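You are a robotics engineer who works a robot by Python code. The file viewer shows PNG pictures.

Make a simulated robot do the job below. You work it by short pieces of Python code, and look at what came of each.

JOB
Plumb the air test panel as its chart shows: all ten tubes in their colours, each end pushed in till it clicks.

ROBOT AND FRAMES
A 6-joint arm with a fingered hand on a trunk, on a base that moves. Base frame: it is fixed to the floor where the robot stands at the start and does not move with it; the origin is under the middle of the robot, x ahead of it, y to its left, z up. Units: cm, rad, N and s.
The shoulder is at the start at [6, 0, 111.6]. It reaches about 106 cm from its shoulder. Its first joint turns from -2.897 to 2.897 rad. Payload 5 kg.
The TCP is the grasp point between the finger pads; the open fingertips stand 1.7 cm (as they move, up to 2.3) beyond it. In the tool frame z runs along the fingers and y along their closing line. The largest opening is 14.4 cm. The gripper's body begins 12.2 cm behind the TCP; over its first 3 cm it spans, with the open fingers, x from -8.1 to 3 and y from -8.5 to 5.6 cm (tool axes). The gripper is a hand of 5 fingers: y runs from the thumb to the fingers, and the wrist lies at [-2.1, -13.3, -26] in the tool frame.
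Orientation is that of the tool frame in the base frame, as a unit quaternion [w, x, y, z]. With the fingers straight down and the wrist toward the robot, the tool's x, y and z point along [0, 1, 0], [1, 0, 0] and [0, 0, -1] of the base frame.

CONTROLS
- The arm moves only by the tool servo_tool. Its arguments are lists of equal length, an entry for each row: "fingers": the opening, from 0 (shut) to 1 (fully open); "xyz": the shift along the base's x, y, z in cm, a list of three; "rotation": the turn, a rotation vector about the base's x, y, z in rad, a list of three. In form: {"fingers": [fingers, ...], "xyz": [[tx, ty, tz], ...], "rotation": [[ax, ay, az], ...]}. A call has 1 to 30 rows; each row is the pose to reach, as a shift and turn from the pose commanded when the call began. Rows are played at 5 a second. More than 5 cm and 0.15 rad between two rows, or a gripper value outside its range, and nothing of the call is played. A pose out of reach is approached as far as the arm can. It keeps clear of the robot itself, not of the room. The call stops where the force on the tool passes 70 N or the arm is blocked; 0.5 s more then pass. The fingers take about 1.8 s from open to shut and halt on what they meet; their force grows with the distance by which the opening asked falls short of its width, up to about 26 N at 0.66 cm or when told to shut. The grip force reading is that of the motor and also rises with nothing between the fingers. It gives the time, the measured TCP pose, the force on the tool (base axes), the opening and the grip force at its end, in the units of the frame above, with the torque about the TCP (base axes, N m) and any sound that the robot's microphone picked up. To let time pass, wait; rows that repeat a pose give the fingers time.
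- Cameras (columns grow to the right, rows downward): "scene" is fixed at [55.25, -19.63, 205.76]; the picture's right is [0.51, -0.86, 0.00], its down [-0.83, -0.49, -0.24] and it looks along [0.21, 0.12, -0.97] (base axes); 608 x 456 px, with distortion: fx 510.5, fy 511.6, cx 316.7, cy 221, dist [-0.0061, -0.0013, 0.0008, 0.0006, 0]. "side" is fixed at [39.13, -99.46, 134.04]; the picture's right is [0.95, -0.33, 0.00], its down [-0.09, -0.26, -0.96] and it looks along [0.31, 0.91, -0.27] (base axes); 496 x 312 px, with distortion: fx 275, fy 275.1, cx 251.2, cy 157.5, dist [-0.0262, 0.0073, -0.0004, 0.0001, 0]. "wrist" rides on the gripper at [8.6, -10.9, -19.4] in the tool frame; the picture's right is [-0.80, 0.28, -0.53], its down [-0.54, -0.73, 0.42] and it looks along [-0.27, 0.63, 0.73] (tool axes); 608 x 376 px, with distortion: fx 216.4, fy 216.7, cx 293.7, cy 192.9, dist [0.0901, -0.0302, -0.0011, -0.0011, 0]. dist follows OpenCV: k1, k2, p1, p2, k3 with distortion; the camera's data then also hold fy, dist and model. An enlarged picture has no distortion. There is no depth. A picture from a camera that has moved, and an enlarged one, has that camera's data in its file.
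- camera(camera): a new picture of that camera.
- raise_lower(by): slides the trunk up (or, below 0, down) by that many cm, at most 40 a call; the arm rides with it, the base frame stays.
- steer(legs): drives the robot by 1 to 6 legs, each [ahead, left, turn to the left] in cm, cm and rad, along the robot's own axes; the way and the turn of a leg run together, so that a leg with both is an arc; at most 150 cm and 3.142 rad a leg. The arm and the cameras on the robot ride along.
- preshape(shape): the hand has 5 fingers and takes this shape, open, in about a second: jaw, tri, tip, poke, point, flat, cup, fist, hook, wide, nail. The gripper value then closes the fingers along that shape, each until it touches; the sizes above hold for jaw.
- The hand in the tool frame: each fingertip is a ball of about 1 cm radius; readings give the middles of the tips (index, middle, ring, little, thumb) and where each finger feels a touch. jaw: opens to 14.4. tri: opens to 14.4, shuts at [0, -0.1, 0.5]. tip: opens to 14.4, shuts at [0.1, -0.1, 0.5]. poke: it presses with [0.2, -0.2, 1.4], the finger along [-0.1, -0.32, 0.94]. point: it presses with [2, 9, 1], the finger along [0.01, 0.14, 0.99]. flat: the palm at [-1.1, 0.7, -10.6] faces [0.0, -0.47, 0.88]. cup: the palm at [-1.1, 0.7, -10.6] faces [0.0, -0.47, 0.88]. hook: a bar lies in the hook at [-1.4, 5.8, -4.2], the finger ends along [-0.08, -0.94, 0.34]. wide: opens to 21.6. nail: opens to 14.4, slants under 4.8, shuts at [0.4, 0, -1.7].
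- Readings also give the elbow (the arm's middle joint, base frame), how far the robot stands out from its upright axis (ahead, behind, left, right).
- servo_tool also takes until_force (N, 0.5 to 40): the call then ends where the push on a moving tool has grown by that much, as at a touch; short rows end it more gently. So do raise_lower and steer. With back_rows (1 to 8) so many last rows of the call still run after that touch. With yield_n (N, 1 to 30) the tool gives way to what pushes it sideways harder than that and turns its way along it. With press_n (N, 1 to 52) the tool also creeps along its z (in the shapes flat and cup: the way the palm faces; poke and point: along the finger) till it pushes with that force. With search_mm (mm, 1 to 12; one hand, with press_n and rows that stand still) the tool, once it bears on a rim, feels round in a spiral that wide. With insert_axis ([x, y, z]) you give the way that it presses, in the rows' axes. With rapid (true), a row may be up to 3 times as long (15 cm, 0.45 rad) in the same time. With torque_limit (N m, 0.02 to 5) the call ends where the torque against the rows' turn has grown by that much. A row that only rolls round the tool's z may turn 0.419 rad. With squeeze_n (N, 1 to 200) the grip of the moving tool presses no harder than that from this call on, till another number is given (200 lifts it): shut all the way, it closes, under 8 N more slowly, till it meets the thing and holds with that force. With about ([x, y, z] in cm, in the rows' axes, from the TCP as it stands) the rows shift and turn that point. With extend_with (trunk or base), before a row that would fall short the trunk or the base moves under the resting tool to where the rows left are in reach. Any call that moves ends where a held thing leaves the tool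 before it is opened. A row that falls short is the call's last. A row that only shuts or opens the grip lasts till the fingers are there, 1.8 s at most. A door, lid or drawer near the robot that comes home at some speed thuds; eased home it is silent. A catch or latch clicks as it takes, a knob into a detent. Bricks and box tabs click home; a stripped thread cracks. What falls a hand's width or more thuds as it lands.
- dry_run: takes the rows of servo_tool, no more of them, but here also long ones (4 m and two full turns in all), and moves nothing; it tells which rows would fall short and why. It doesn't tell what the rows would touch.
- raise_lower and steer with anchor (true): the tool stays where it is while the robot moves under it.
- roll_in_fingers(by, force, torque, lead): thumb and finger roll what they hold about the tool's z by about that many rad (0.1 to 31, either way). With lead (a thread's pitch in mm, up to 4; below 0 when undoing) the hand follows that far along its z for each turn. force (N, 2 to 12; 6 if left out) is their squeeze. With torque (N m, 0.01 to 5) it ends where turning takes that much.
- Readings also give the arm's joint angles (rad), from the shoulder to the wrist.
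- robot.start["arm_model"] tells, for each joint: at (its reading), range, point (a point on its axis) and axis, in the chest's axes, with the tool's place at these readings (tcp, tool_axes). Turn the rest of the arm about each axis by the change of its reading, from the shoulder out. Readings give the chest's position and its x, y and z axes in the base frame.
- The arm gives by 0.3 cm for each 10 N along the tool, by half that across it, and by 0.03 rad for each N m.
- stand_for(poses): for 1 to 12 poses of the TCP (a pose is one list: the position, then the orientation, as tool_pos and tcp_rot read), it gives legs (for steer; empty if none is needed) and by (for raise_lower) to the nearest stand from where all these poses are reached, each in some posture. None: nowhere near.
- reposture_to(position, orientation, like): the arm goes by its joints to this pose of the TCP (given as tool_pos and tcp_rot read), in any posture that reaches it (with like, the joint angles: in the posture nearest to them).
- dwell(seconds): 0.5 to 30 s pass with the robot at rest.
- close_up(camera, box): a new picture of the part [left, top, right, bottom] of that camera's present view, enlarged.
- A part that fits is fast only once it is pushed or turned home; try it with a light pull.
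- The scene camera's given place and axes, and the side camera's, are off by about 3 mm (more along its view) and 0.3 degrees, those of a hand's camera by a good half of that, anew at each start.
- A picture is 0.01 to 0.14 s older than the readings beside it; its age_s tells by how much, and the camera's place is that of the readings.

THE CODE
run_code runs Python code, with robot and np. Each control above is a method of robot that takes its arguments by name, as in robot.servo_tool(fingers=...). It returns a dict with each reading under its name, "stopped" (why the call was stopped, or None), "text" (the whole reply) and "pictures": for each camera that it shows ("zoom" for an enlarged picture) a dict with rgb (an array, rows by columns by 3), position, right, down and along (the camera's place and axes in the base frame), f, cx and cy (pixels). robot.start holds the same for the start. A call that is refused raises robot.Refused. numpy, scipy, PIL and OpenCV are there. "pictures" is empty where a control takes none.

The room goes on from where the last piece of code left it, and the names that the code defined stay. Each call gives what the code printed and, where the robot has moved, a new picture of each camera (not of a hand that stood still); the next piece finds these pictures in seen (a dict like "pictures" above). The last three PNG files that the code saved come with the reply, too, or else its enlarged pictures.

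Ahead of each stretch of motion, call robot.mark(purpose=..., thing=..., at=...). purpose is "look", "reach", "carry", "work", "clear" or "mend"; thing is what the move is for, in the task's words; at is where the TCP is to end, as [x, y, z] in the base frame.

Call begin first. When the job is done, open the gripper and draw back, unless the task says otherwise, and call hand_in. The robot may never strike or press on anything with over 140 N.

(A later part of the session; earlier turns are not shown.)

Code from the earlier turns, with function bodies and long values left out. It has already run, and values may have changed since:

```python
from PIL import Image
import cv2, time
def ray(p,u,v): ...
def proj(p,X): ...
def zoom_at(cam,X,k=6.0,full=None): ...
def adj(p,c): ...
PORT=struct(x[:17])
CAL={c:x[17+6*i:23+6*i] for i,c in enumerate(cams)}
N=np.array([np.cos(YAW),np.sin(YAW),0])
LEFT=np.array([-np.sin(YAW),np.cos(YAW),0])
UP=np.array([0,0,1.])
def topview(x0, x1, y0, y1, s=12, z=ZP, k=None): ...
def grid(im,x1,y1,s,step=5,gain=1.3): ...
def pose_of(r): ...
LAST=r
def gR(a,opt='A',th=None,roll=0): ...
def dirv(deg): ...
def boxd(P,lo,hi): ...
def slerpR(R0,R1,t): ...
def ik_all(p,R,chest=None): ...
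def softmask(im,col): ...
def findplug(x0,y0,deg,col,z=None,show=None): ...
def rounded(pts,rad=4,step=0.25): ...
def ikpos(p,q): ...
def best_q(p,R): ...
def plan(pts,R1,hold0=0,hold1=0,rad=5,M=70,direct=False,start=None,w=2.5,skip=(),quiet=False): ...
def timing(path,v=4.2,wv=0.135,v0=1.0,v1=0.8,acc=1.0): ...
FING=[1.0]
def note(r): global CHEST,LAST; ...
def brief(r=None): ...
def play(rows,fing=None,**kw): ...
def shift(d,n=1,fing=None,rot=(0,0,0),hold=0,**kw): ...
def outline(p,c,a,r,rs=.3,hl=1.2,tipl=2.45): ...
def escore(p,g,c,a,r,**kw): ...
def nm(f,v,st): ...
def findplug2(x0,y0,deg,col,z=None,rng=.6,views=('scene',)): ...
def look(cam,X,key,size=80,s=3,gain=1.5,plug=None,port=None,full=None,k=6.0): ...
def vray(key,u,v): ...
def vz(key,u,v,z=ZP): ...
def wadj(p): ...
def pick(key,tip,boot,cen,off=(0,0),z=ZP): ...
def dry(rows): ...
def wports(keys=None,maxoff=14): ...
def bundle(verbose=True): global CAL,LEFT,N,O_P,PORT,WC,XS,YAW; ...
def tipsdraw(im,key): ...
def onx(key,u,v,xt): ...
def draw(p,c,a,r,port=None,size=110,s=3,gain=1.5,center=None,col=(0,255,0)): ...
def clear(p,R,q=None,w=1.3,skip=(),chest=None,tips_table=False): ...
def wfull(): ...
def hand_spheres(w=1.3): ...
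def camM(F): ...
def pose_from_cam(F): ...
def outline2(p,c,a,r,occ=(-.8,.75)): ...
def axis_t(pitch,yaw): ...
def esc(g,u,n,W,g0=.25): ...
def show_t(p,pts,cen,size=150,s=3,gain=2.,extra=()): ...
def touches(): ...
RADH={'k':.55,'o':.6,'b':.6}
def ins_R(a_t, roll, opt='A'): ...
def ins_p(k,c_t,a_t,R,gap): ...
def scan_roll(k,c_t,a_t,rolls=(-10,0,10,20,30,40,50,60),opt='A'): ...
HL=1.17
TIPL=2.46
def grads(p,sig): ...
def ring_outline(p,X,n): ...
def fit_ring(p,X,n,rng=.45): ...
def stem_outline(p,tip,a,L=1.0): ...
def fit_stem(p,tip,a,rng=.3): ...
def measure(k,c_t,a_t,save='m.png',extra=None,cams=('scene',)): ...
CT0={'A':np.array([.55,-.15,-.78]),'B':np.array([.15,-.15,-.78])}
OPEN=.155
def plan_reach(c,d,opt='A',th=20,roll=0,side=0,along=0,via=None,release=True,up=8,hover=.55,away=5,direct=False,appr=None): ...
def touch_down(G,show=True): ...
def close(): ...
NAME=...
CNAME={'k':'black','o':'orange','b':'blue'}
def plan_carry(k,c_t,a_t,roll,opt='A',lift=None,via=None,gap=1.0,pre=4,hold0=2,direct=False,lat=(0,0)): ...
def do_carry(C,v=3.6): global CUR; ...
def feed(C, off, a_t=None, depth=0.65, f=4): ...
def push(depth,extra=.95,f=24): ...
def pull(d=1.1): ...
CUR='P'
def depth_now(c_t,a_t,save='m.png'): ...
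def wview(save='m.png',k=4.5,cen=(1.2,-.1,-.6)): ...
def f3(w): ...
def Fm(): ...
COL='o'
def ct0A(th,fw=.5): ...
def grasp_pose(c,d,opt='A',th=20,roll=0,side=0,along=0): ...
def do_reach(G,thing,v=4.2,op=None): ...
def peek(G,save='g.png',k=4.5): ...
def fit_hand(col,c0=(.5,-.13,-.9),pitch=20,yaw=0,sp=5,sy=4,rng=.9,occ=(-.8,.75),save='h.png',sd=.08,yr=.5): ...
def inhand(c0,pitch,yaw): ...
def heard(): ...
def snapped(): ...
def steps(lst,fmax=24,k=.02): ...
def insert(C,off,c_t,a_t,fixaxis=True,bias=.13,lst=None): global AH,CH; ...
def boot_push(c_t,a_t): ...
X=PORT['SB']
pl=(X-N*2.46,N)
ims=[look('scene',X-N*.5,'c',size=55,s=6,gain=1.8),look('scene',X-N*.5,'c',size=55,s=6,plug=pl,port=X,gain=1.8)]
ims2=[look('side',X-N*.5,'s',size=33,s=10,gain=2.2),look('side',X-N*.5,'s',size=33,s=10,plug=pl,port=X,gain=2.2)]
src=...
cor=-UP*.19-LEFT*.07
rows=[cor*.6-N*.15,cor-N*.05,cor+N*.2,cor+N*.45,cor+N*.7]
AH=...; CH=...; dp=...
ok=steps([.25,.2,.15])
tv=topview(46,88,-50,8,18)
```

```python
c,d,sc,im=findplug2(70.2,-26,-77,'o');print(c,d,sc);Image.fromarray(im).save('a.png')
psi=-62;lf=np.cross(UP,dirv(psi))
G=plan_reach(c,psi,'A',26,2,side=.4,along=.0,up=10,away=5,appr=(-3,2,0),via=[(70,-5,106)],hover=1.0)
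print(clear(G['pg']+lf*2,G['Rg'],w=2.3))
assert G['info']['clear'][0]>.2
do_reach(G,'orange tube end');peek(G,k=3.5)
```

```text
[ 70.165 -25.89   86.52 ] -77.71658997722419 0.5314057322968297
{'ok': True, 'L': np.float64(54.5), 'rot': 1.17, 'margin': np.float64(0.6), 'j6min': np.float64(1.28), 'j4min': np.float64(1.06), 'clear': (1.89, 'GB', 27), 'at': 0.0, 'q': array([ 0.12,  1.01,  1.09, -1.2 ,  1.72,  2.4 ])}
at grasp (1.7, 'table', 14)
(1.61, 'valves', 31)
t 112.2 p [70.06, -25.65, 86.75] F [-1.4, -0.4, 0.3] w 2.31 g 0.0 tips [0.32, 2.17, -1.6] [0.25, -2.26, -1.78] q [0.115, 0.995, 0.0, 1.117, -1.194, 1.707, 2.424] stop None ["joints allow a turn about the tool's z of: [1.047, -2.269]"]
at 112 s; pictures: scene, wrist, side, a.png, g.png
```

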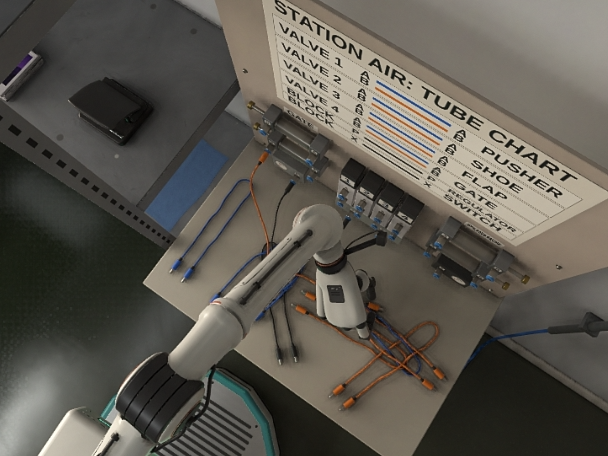

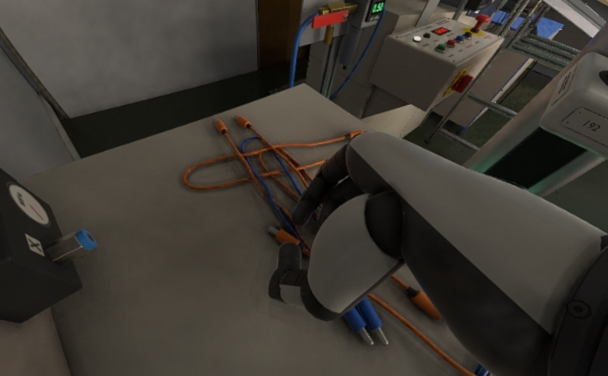

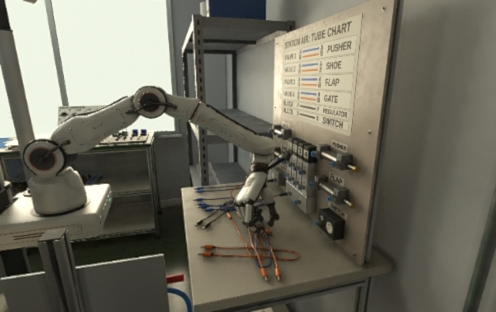

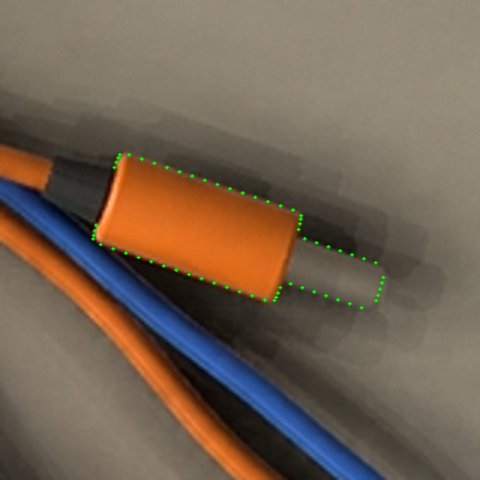

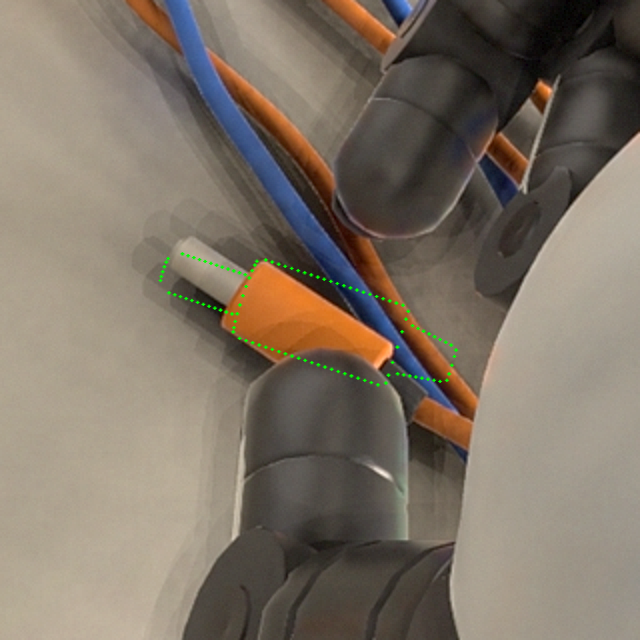

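```python
p,R=pose_of(LAST);dz=G['pg'][2]+.5-p[2]
rows=[UP*dz*.6+lf*.1,UP*dz+lf*.4,UP*dz+lf*1.2,UP*dz+lf*2.0,UP*dz+lf*2.5]
note(robot.servo_tool(fingers=[OPEN]*5,xyz=[r_.tolist() for r_ in rows],rotation=[[0,0,0]]*5));brief()
touch_down(G)
```

```text
t 113.6 p [72.1, -24.61, 85.96] F [0.3, 0.9, -0.3] w 2.31 g 0.1 tips [0.32, 2.17, -1.6] [0.25, -2.26, -1.78] q [0.096, 1.077, 0.0, 0.986, -1.211, 1.775, 2.374] stop None ["joints allow a turn about the tool's z of: [1.047, -2.269]"]
t 114.8 p [72.22, -24.56, 85.99] F [0.3, 0.5, 0.7] w 2.28 g 0.1 tips [0.32, 2.17, -1.6] [0.25, -2.26, -1.78] q [0.098, 1.082, 0.0, 0.977, -1.213, 1.775, 2.372] stop stopped in row 3: the force on the tool changed by as much as was asked; the commanded pose now lies on the row's line, as far along as the tool got ["joints allow a turn about the tool's z of: [1.047, -2.269]", "stopped in row 3: the force on the tool changed by as much as was asked; the commanded pose now lies on the row's line, as far along as the tool got"]
plan z 85.65
at 115 s; pictures: scene, wrist, side, g.png
```

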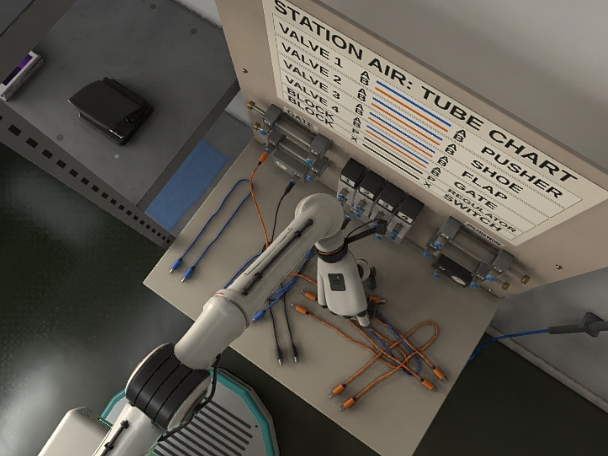

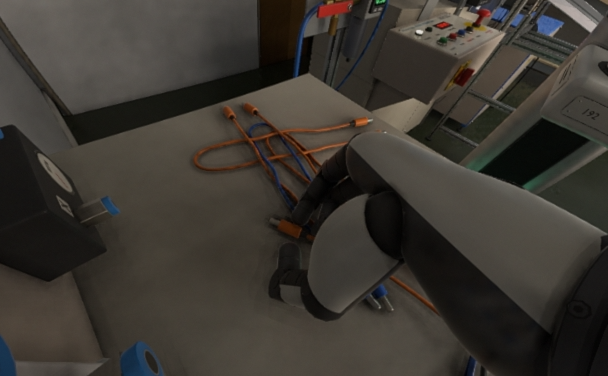

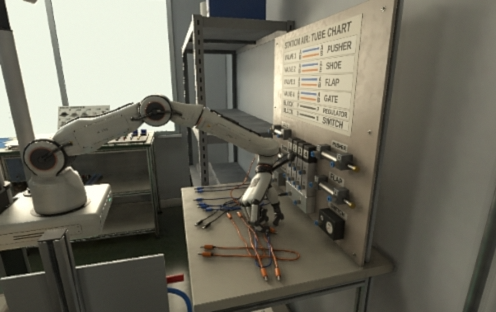

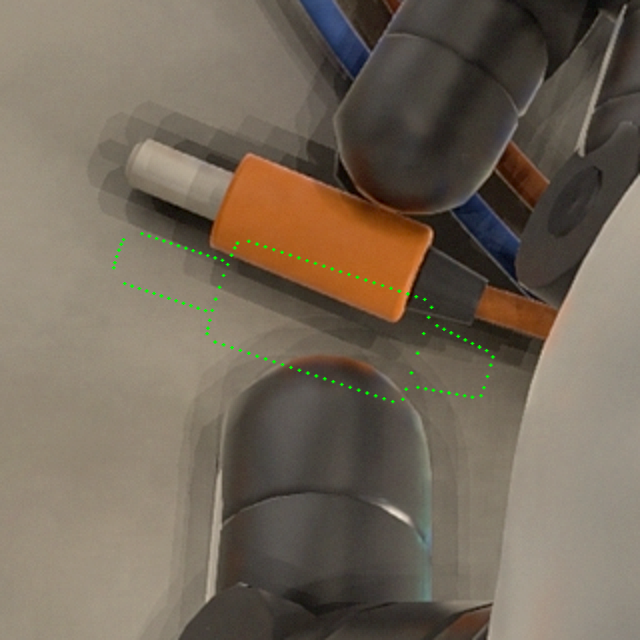

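```python
p,R=pose_of(LAST);Rg=gR(dirv(-54),'A',26,0);g=p+R@CT0['A'];p2=g+lf*1.3+dirv(-62)*.2-Rg@CT0['A']
print(clear(p2-UP*.3,Rg,w=2.3))
play([(p+(p2-p)*t+UP*h,slerpR(R,Rg,t)) for t,h in((.15,.12),(.6,.12),(1,.1))])
touch_down(G);Image.open('g.png').save('a.png')
close();peek(G,'b.png')
```

```text
(0.71, 'valves', 31)
t 118.0 p [73.53, -24.04, 85.59] F [0.3, 0.7, 0.9] w 2.21 g 0.1 tips [0.46, 2.23, -1.59] [0.33, -2.17, -1.84] q [0.079, 1.077, 0.0, 1.011, -1.246, 1.705, 2.325] stop stopped in row 4: the force on the tool changed by as much as was asked; the commanded pose now lies on the row's line, as far along as the tool got ['touch: [-, -, -, -, [-0.25, -1.73, -0.62]]', "joints allow a turn about the tool's z of: [1.222, -2.094]", "stopped in row 4: the force on the tool changed by as much as was asked; the commanded pose now lies on the row's line, as far along as the tool got"]
plan z 85.65
t 119.8 p [73.42, -24.25, 85.5] F [0.0, 0.0, 1.6] w 0.49 g 2.7 tips [0.44, 1.1, -1.59] [0.24, -1.63, -1.78] q [0.079, 1.075, 0.0, 1.012, -1.248, 1.705, 2.327] stop None ['mean force: [-0.19, 0.22, 1.09]', 'touch: [[0.29, 0.43, -1.2], -, -, -, [0.19, -0.68, -1.26]]', "joints allow a turn about the tool's z of: [1.222, -2.094]"]
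at 120 s; pictures: scene, wrist, side, g.png, a.png, b.png
```

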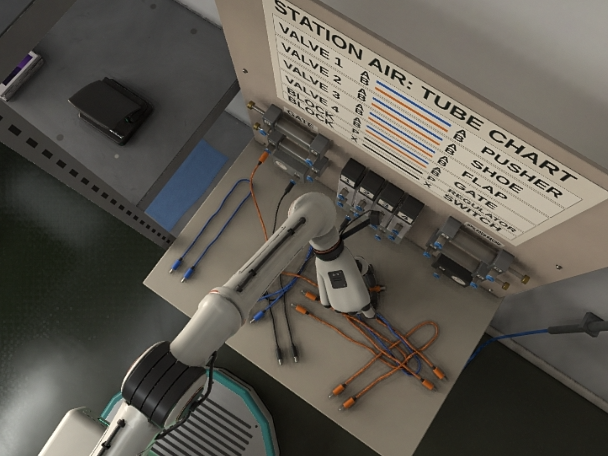

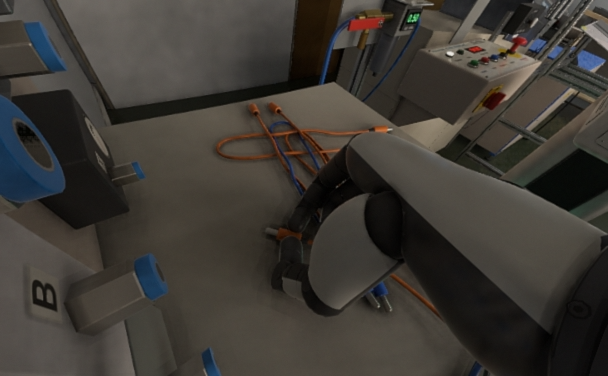

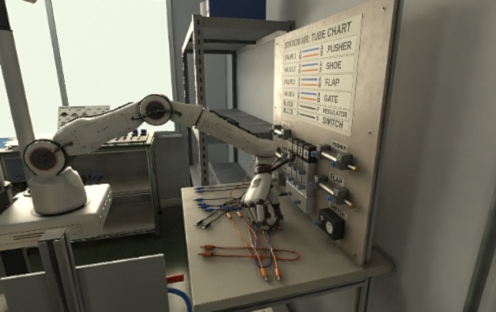

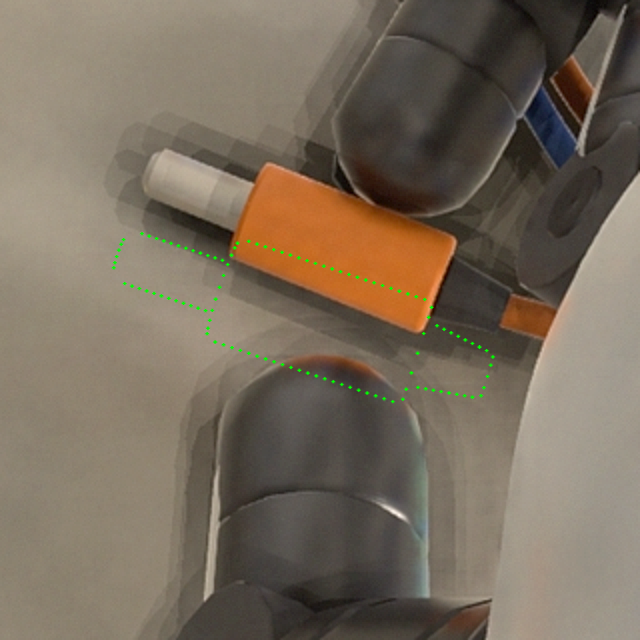

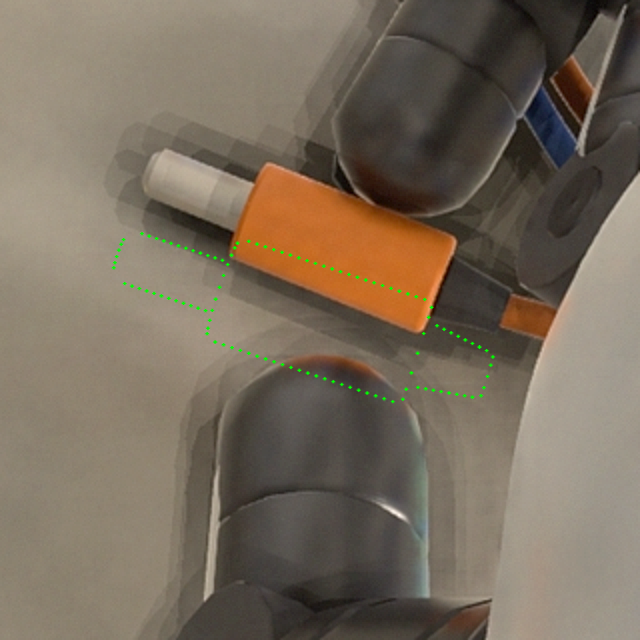

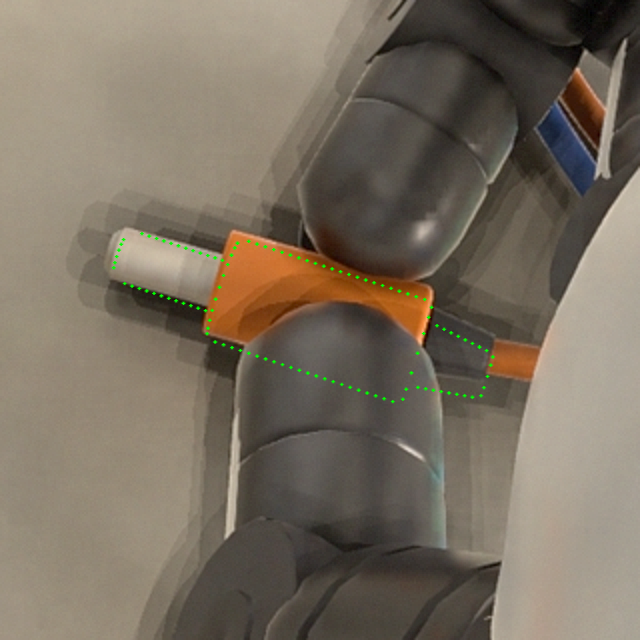

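```python
c_t,a_t,_=fit_hand('o',CT0['A'],26,-2,sp=.5,sy=8,save=None)
scan_roll('2B',c_t,a_t,rolls=(-15,-10,-5,0,10,20,40,50))
a_t=axis_t(24.5,0)
C=plan_carry('2B',c_t+[0,0,-.08],a_t,-5,lift=(-2.5,0,6),pre=6,lat=(-1,0),gap=.8)
assert C['info']['clear'][0]>.3
do_carry(C,v=3)
c_t,a_t=inhand(c_t+[0,-.05,-.08],24.5,0)
off,both=measure('2B',c_t,a_t)
```

```text
in hand c [ 0.532 -0.069 -0.788] pitch 26.0 yaw -2.7 score 0.726
2B -15 (0.42, '1B', 1) (array([-0.1,  0.8,  1.3, -1.5,  1.3,  2.1]), np.float64(0.88))
2B -10 (0.56, '1B', 1) (array([-0.1,  0.8,  1.3, -1.4,  1.3,  2.1]), np.float64(0.89))
2B -5 (0.74, '1B', 1) (array([-0.1,  0.7,  1.3, -1.3,  1.2,  2.1]), np.float64(0.92))
2B 0 (0.54, '3B', 6) (array([-0. ,  0.7,  1.3, -1.2,  1.1,  2. ]), np.float64(0.96))
2B 10 (0.19, '3B', 6) (array([ 0. ,  0.7,  1.3, -1. ,  1. ,  1.9]), np.float64(1.07))
2B 20 (0.07, '3B', 6) (array([ 0.1,  0.7,  1.3, -0.7,  1. ,  1.8]), np.float64(1.22))
2B 40 (0.59, '3B', 6) (array([ 0.2,  0.7,  1.3, -0.2,  1. ,  1.4]), np.float64(1.24))
2B 50 (0.56, '2A', 2) (array([0.3, 0.7, 1.2, 0. , 1.1, 1.2]), np.float64(1.2))
{'ok': True, 'L': np.float64(23.9), 'rot': 0.9, 'margin': np.float64(0.68), 'j6min': np.float64(1.11), 'j4min': np.float64(1.02), 'clear': (0.62, 'valves', 31), 'at': 0.0, 'q': array([-0.05,  0.67,  1.44, -1.31,  1.14,  2.07])}
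seated (0.29, '3B', 6)
t 123.0 p [80.18, -12.53, 97.44] F [1.1, 0.3, 0.2] w 0.04 g 12.3 tips [0.59, 0.97, -1.46] [0.2, -1.56, -1.73] q [-0.054, 0.67, 0.0, 1.436, -1.304, 1.138, 2.068] stop None ['touch: [[0.17, 0.48, -0.74], -, -, -, [-0.14, -0.76, -0.8]]', "joints allow a turn about the tool's z of: [1.396, -1.222]"]
in hand c [ 0.536 -0.161 -0.801] pitch 25.2 yaw 6.7 score 0.638
tip-port (N,left,up): by pose [-0.79 -0.12 -0.23] wrist [-0.62 -0.2  -0.15] view [ 0.15 -0.53 -0.83] ring 0.57
scene ring 0.61 stem 0.39 resid [0.01 0.13 0.01]
both [-0.66 -0.08  0.03] axis [-6.59 -0.24]
at 123 s; pictures: scene, wrist, side, m.png
```

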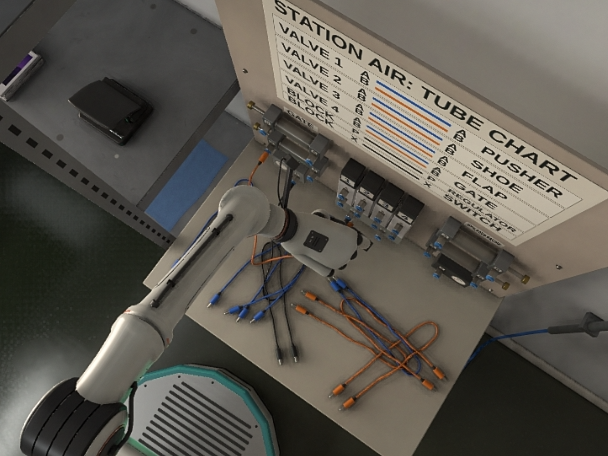

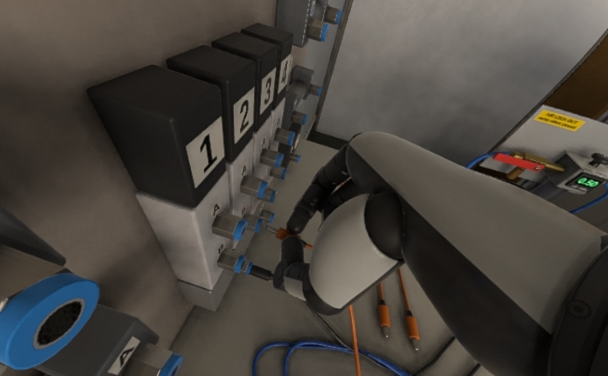

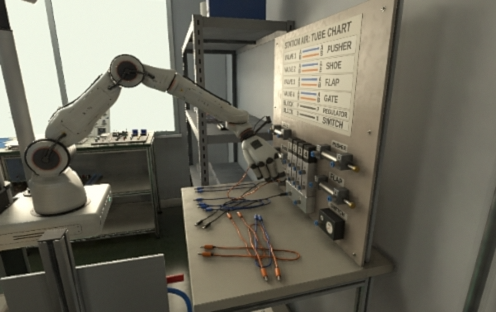

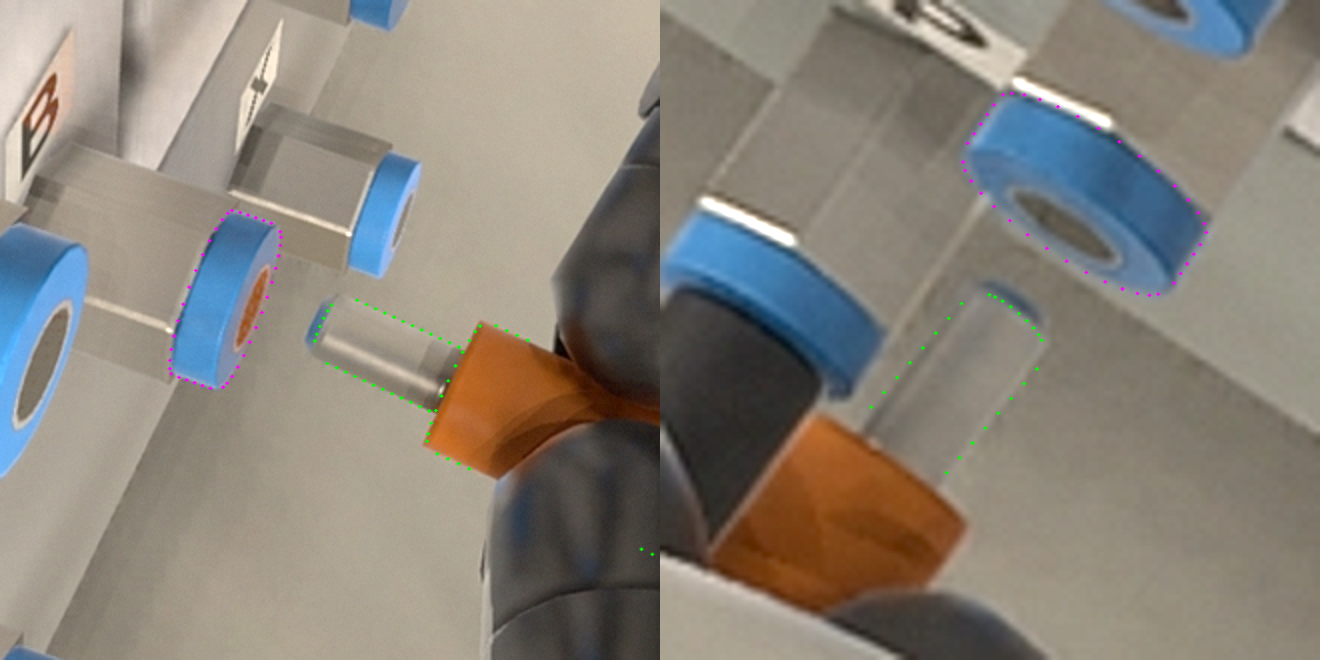

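```python
open('/workdir/lib9.py','w').write(r'''
def cmask(p,col):
    a=p['rgb'].astype(np.float32);x=(a[...,0]-a[...,2])/(a[...,0]+a[...,2]+10)
    if col=='o': m=np.clip((x-.3)/.15,0,1)
    elif col=='b': m=np.clip((-x-.2)/.15,0,1)*np.clip((a[...,2]/(a[...,1]+5)-1.5)/.15,0,1)
    else:
        g=a.mean(-1);m=np.clip((.55-g/np.percentile(g,70))/.15,0,1)
    return cv2.GaussianBlur(m,(0,0),1.0)
def cscore(p,m,c,a,r,ts=(.55,.75,.95)):
    vd=c-p['position'];vd/=np.linalg.norm(vd);s=np.cross(a,vd);s/=np.linalg.norm(s);e=.07
    I=[c+a*t+s*k*(r-e) for t in ts for k in(-1,1)]+[c+a*(HL-e)+s*k*(r-.12) for k in(-1,1)]
    O=[c+a*t+s*k*(r+e) for t in ts for k in(-1,1)]+[c+a*(HL+e+abs(a@vd)*.35)+s*k*(r-.12) for k in(-1,1)]
    u=proj(p,np.array(I+O)).astype(np.float32)[None];w=cv2.remap(m,u[...,0],u[...,1],cv2.INTER_LINEAR)[0]
    return w[:len(I)].mean()-w[len(I):].mean()
def measure2(k,c_t,a_t,save='m.png',tvis=.5,cams=('scene',),sa=4):
    p,R=pose_of(LAST);r=RADH[COL];tip_t=c_t+a_t*TIPL;Xt=R.T@(PORT[k]-p);nt=R.T@N
    pw=toolcam(wzoom((tip_t+Xt)/2-a_t*1.2,k=5));uv,pts,sc=fit_ring(pw,Xt,nt)
    o,d_=ray(pw,*uv);Xm=o+d_*((Xt-o)@d_);off0=R@(tip_t-Xm);vd=R@d_;a0=R@a_t
    V=[]
    for cm in cams:
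        ps=adj(zoom_at(cm,PORT[k]-N*1.2),CAL[cm]);uv2,pts2,s2=fit_ring(ps,PORT[k],N,.2)
        o2,d2=ray(ps,*uv2);V.append((ps,o2+d2*((PORT[k]-o2)@d2),pts2,cmask(ps,COL),cm))
    mw=cmask(pw,COL);e1=np.cross(vd,N);e1/=np.linalg.norm(e1);e2=np.cross(e1,vd)
    def un(v):
        a=a0+(e1*v[3]+vd*v[4])*.4;a/=np.linalg.norm(a);return off0+e1*v[0]+e2*v[1]+vd*v[2],a
    v=None
    for sig in(2.0,1.0):
        gw=grads(pw,sig*1.3);gs=[grads(x[0],sig*.8) for x in V]
        def f(v):
            off,a=un(v);at=R.T@a;ct=Xm+R.T@off-at*TIPL
            s=1.5*(esc(gw,*outline2(pw,ct,at,r))+.2*cscore(pw,mw,ct,at,r,(.8,.95)))
            for (ps,X2,_,m,cm),g in zip(V,gs):
                cw=X2+off-a*TIPL;s+=esc(g,*outline2(ps,cw,a,r,(-9,tvis),front=True),.15)+.25*cscore(ps,m,cw,a,r,np.linspace(max(tvis,.3),1,3))
            return -s+.01*((v[2]/.2)**2+(v[4]*.4*57.3/sa)**2)
        if v is None:
            cand=sorted((f(w),w) for w in[(0,0,i,0,j) for i in np.arange(-.45,.46,.075) for j in(-.2,-.1,0,.1,.2)])[:3]
            o=min((nm(f,w,.03) for _,w in cand),key=lambda o:o.fun)
        else: o=nm(f,v,.025)
        v=o.x
    off,a=un(v);at=R.T@a;ct=Xm+R.T@off-at*TIPL
    print('tip-port wrist only',f3(off0),'joint',f3(off),'axis deg (left,up)',f3(a*57.3)[1:],'was',f3(a0*57.3)[1:],'c',ct.round(2),'score',round(-o.fun,2))
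    ims=[show_t(pw,outline2(pw,ct,at,r)[0],(tip_t+Xt)/2-a_t*1.2,size=165,s=2,extra=pts)]
    for ps,X2,pts2,m,cm in V: ims.append(show_t(ps,outline2(ps,X2+off-a*TIPL,a,r,(-9,tvis),front=True)[0],PORT[k]-N*1.2,size=66 if cm=='scene' else 41,s=5 if cm=='scene' else 8,extra=pts2,gain=1.8))
    h=min(i.shape[0] for i in ims)
    if save: Image.fromarray(np.hstack([i[:h] for i in ims])).save(save)
    return off,ct,at
''')
s4=open('/workdir/lib4.py').read()
i0=s4.index('def outline2');i1=s4.index('RB0,RB1=.39')
o2src=s4[i0:i1].replace("occ=(-.8,.75)):","occ=(-.8,.75),front=False):").replace("for t in np.linspace(0.15,.9,8):","for t in ([] if front else np.linspace(0.15,.9,8)):").replace("    arc(-HL,","    if not front: arc(-HL,").replace("    arc(-BOOT,","    if not front: arc(-BOOT,").replace("arc(TIPL-.02,.22,near,","arc(TIPL-.02,.22,near if a@v>0 else -near,")
open('/workdir/lib9.py','a').write(o2src);exec(open('/workdir/lib9.py').read())
RT=.40
off,c2,a2=measure2('2B',c_t,a_t,tvis=.2)
```

```text
tip-port wrist only [-0.64 -0.2  -0.16] joint [-0.64 -0.11 -0.02] axis deg (left,up) [-5.34  1.7 ] was [-6.59 -0.24] c [ 0.56 -0.2  -0.85] score 1.56
at 123 s; pictures: m.png
```

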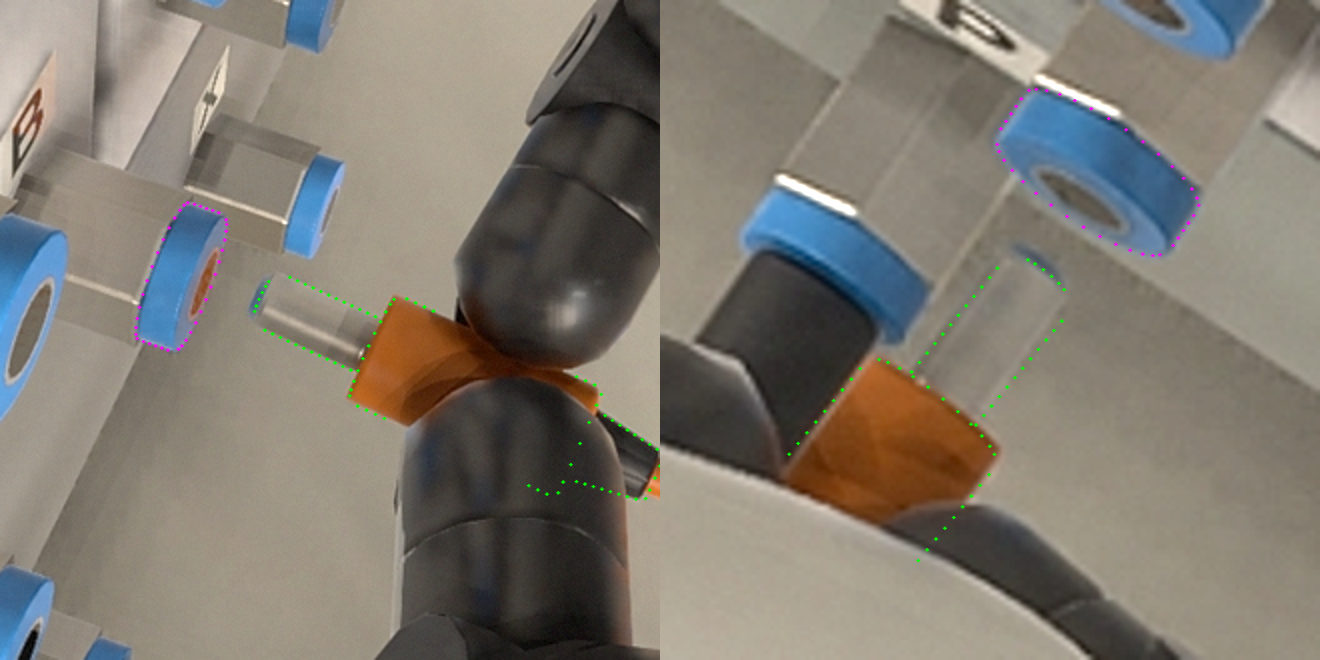

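```python
ok=insert(C,off,c2,a2,bias=0)
```

```text
t 124.9 p [80.82, -12.65, 97.57] F [0.1, 0.4, -0.1] w 0.09 g 15.7 tips [0.59, 0.97, -1.46] [0.42, -1.51, -1.66] q [-0.031, 0.656, 0.0, 1.449, -1.278, 1.049, 2.0] stop stopped in row 6: the force on the tool changed by as much as was asked; the commanded pose now lies on the row's line, as far along as the tool got ['touch: [[0.29, 0.32, -0.74], -, -, -, [0.08, -0.66, -0.8]]', "joints allow a turn about the tool's z of: [1.222, -1.047]", "stopped in row 6: the force on the tool changed by as much as was asked; the commanded pose now lies on the row's line, as far along as the tool got"]
in hand c [ 0.553 -0.188 -0.847] pitch 20.7 yaw 4.6 score 0.69
tip-port (N,left,up): by pose [-0.14  0.18  0.07] wrist [0.02 0.08 0.16] view [ 0.16 -0.53 -0.84] ring 0.58
both [0.02 0.08 0.16] axis [1.17 2.8 ]
NOT ENTERED
at 125 s; pictures: scene, wrist, side, m.png
```

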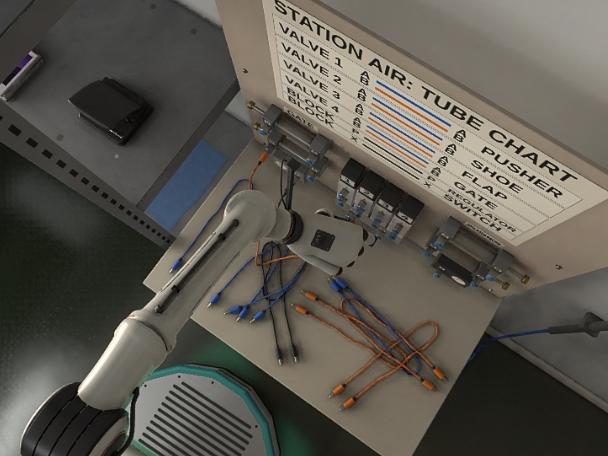

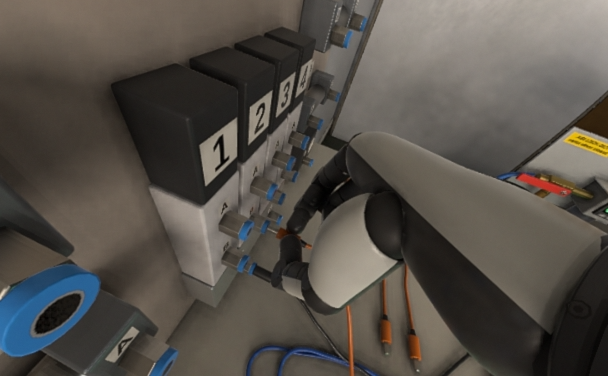

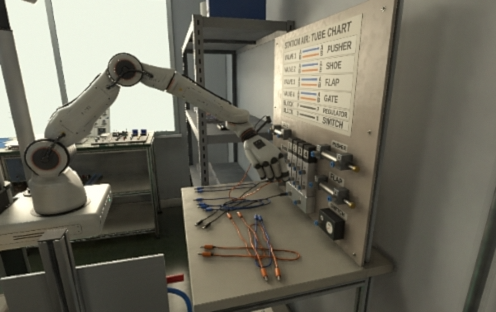

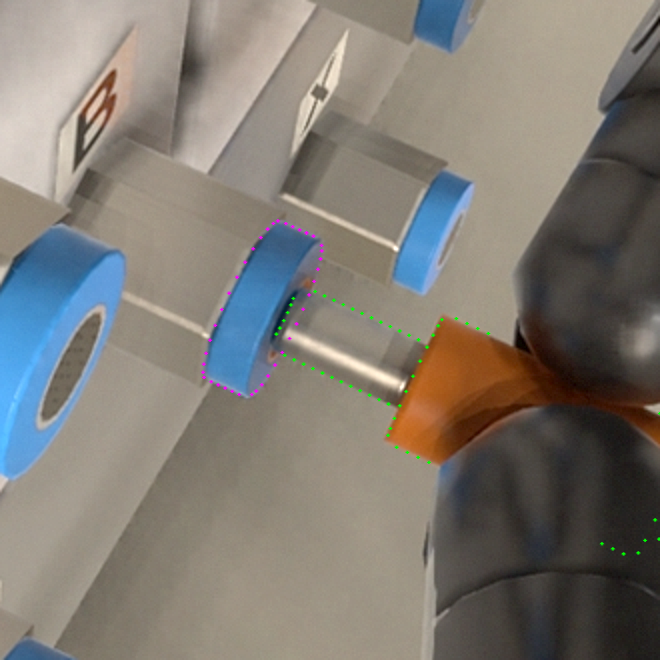

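```python
off,c2,a2=measure2('2B',CH,AH,tvis=.3)
X=PORT['2B'];Image.fromarray(np.hstack([look('scene',X-N*.3,'c',size=40,s=8,gain=1.8),look('side',X-N*.5,'s',size=32,s=10,gain=2.2)])).save('a.png')
```

```text
tip-port wrist only [0.01 0.08 0.16] joint [0.03 0.02 0.07] axis deg (left,up) [1.12 2.86] was [1.17 2.8 ] c [ 0.53 -0.14 -0.75] score 1.61
at 125 s; pictures: m.png, a.png
```

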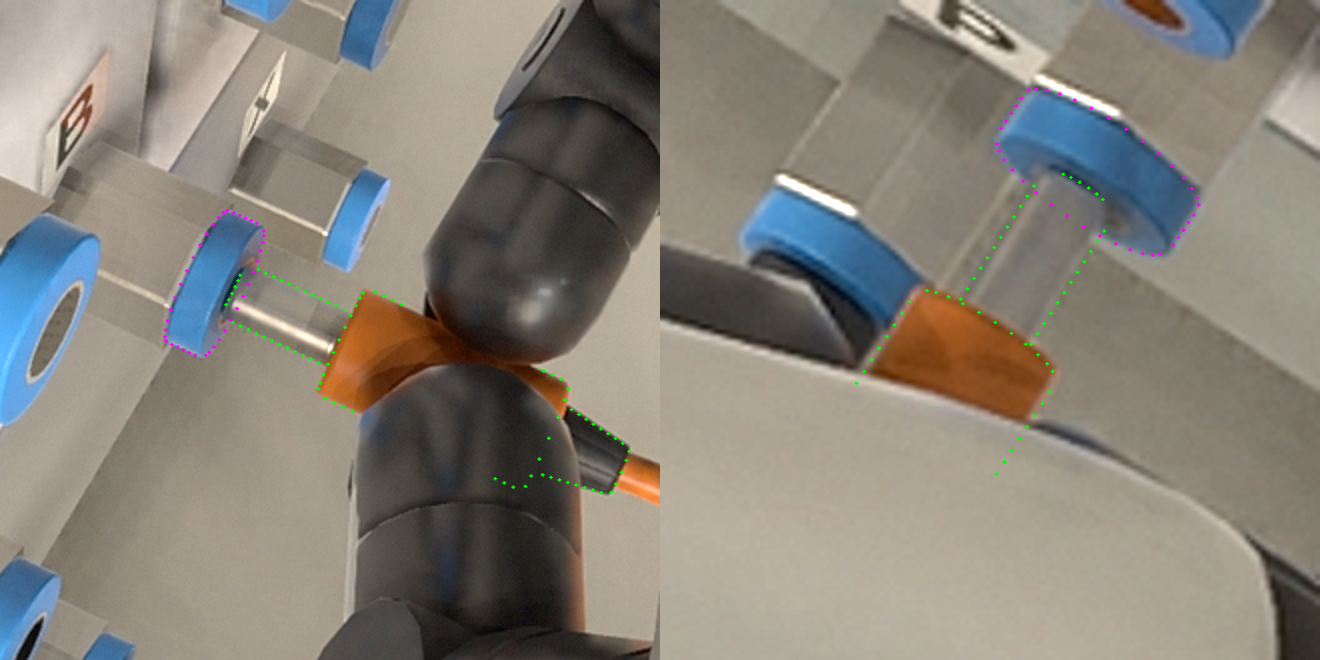

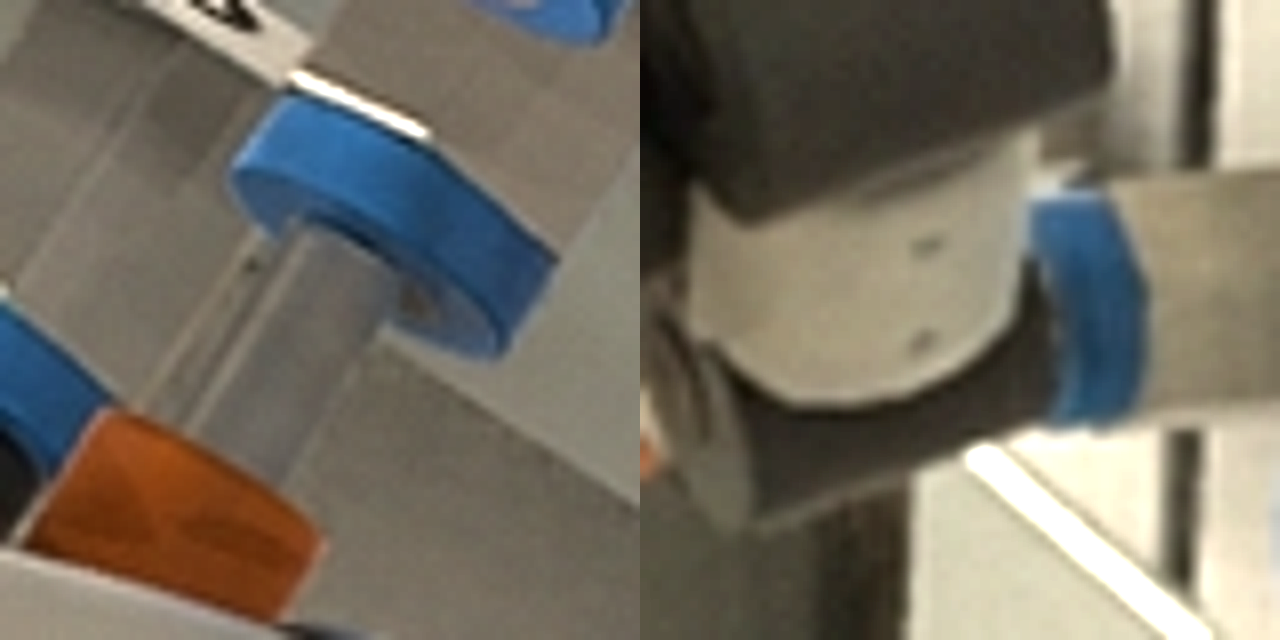

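```python
def refeed(l,u,f=3):
    cor=LEFT*l+UP*u
    rows=[cor*.6-N*.15,cor-N*.05,cor+N*.2,cor+N*.45,cor+N*.7]
    note(robot.servo_tool(fingers=[0]*5,xyz=[r_.tolist() for r_ in rows],rotation=[[0,0,0]]*5,until_force=f));brief()
def finish():
    global CH,AH
    dp,CH,AH,o2=depth_now(CH,AH)
    if dp<.22: print('NOT ENTERED');return False
    ok=steps([max(1.3-dp,.3),.3,.25,.2,.2])
    if not ok: print('NO SNAP');dp,CH,AH,_=depth_now(CH-AH*.3,AH);return False
    pull(max(-Fm()@N,4)*.042+.2);wview();return True
refeed(-.07,-.14);ok=finish()
```

```text
t 126.5 p [81.1, -12.75, 97.6] F [0.1, -2.0, 0.0] w 0.06 g 17.3 tips [0.59, 0.97, -1.46] [0.42, -1.51, -1.66] q [-0.03, 0.667, 0.0, 1.436, -1.276, 1.051, 1.997] stop stopped in row 5: the force on the tool changed by as much as was asked; the commanded pose now lies on the row's line, as far along as the tool got ['touch: [[0.24, 0.41, -0.84], -, -, -, [0.16, -0.64, -0.71]]', "joints allow a turn about the tool's z of: [1.222, -1.047]", "stopped in row 5: the force on the tool changed by as much as was asked; the commanded pose now lies on the row's line, as far along as the tool got"]
in hand c [ 0.544 -0.168 -0.838] pitch 22.0 yaw 5.3 score 0.62
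tip-port (N,left,up): by pose [0.15 0.04 0.03] wrist [0.31 0.03 0.06] view [ 0.14 -0.53 -0.84] ring 0.56
both [0.31 0.03 0.06] axis [0.45 1.38]
 step 0.9940984972965798 F [-9.44 -1.19  2.4 ] g 26.2 w 0.12 []
 step 0.3 F [-16.86  -0.56   2.08] g 26.2 w 0.13 []
 step 0.25 F [-19.07  -0.2    1.27] g 26.0 w 0.13 []
 step 0.2 F [-21.56   0.67   1.85] g 26.5 w 0.13 []
 step 0.2 F [-21.26   0.79   0.86] g 25.8 w 0.15 []
NO SNAP
in hand c [-0.167 -0.135 -1.136] pitch 24.7 yaw 1.2 score 0.614
tip-port (N,left,up): by pose [ 0.59  0.15 -0.15] wrist [ 0.62 -0.02 -0.05] view [ 0.09 -0.53 -0.84] ring 0.58
both [ 0.62 -0.02 -0.05] axis [ 3.73 -1.65]
at 131 s; pictures: scene, wrist, side, m.png
```

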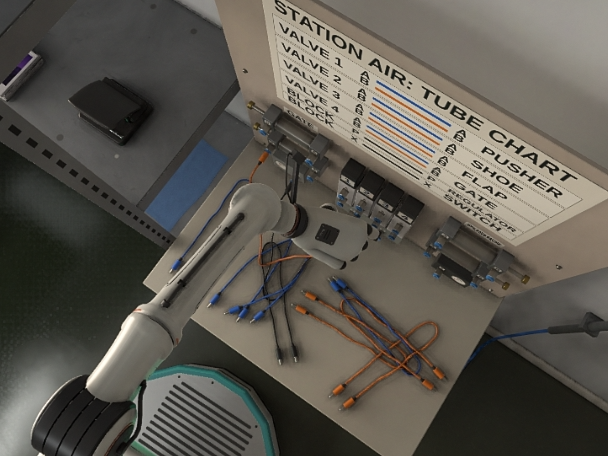

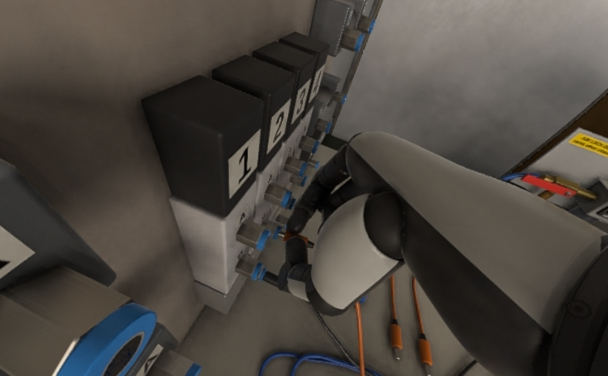

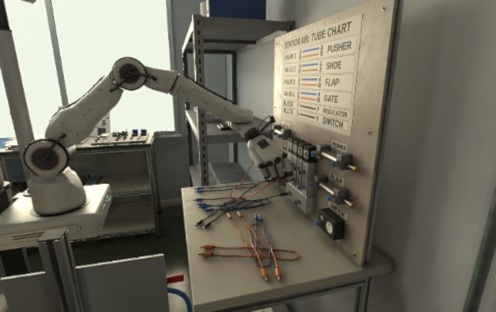

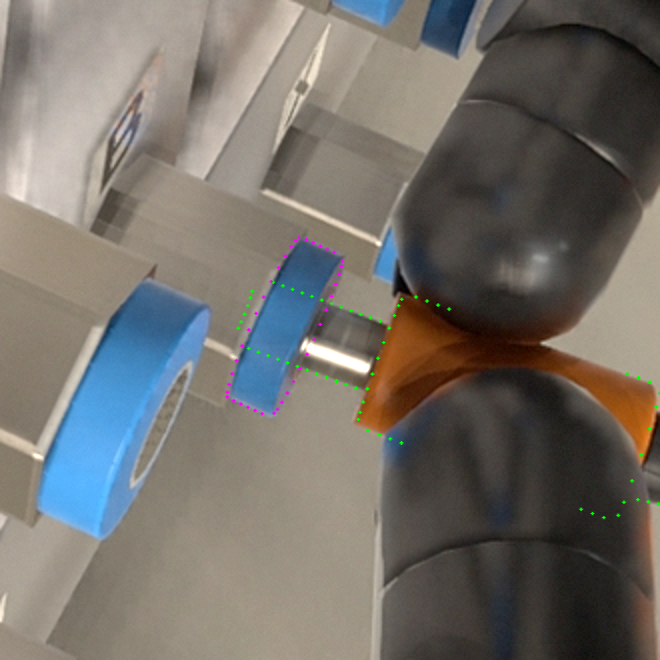

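```python
print(LAST['touch'],LAST['wrist_torque'])
def boot_push(c_t,a_t,dp):
    F=max(-Fm()@N,0);un=F*.035;back=un+2.5+(-.07-c_t[0])/.93;p,R=pose_of(LAST);dn=R[:,2]-N*(R[:,2]@N);dn/=np.linalg.norm(dn)
    robot.mark(purpose='work',thing=CNAME[COL]+' tube end into '+NAME[CUR],at=C['ps'].tolist())
    u2=un+F*.012
    note(robot.servo_tool(fingers=[0,.115,.115,.115,.115],xyz=[(-N*u2*.9).tolist(),(-N*u2).tolist(),(-N*u2).tolist(),(-N*(u2+back)/2+dn*.05).tolist(),(-N*back+dn*.1).tolist()],rotation=[[0,0,0]]*5));FING[0]=.115
    shift([0,0,0],n=1,fing=0,squeeze_n=200);brief();wview('a.png')
    ok=steps([.45,.25,.25,.25,.2,.2,.2])
    if ok: pull(max(-Fm()@N,4)*.042+.2)
    wview();return ok
ok=boot_push(CH,AH,.62)
```

```text
[[0.22, 0.37, -0.72], None, None, None, [-0.4, -0.63, -1.14]] [-0.02, -0.21, -0.13]
t 133.3 p [79.56, -12.5, 97.6] F [-1.5, -0.4, -0.4] w 0.01 g 26.3 tips [0.47, 0.84, -1.53] [0.34, -1.12, -1.73] q [-0.035, 0.623, 0.0, 1.506, -1.29, 1.038, 2.032] stop None ['mean force: [-0.13, -0.2, -0.1]', 'touch: [[0.99, 0.25, -0.5], -, -, -, [0.36, -0.39, -0.7]]', "joints allow a turn about the tool's z of: [1.396, -1.047]"]
 step 0.45 F [-11.95  -3.81   2.1 ] g 25.7 w 0.01 []
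 step 0.25 F [-16.19  -1.12   0.58] g 26.0 w 0.01 []
 step 0.25 F [-22.04   0.19   1.22] g 26.0 w 0.01 []
 step 0.25 F [-27.58   1.08   0.46] g 25.6 w 0.01 []
at 137 s; pictures: scene, wrist, side, a.png, m.png
```

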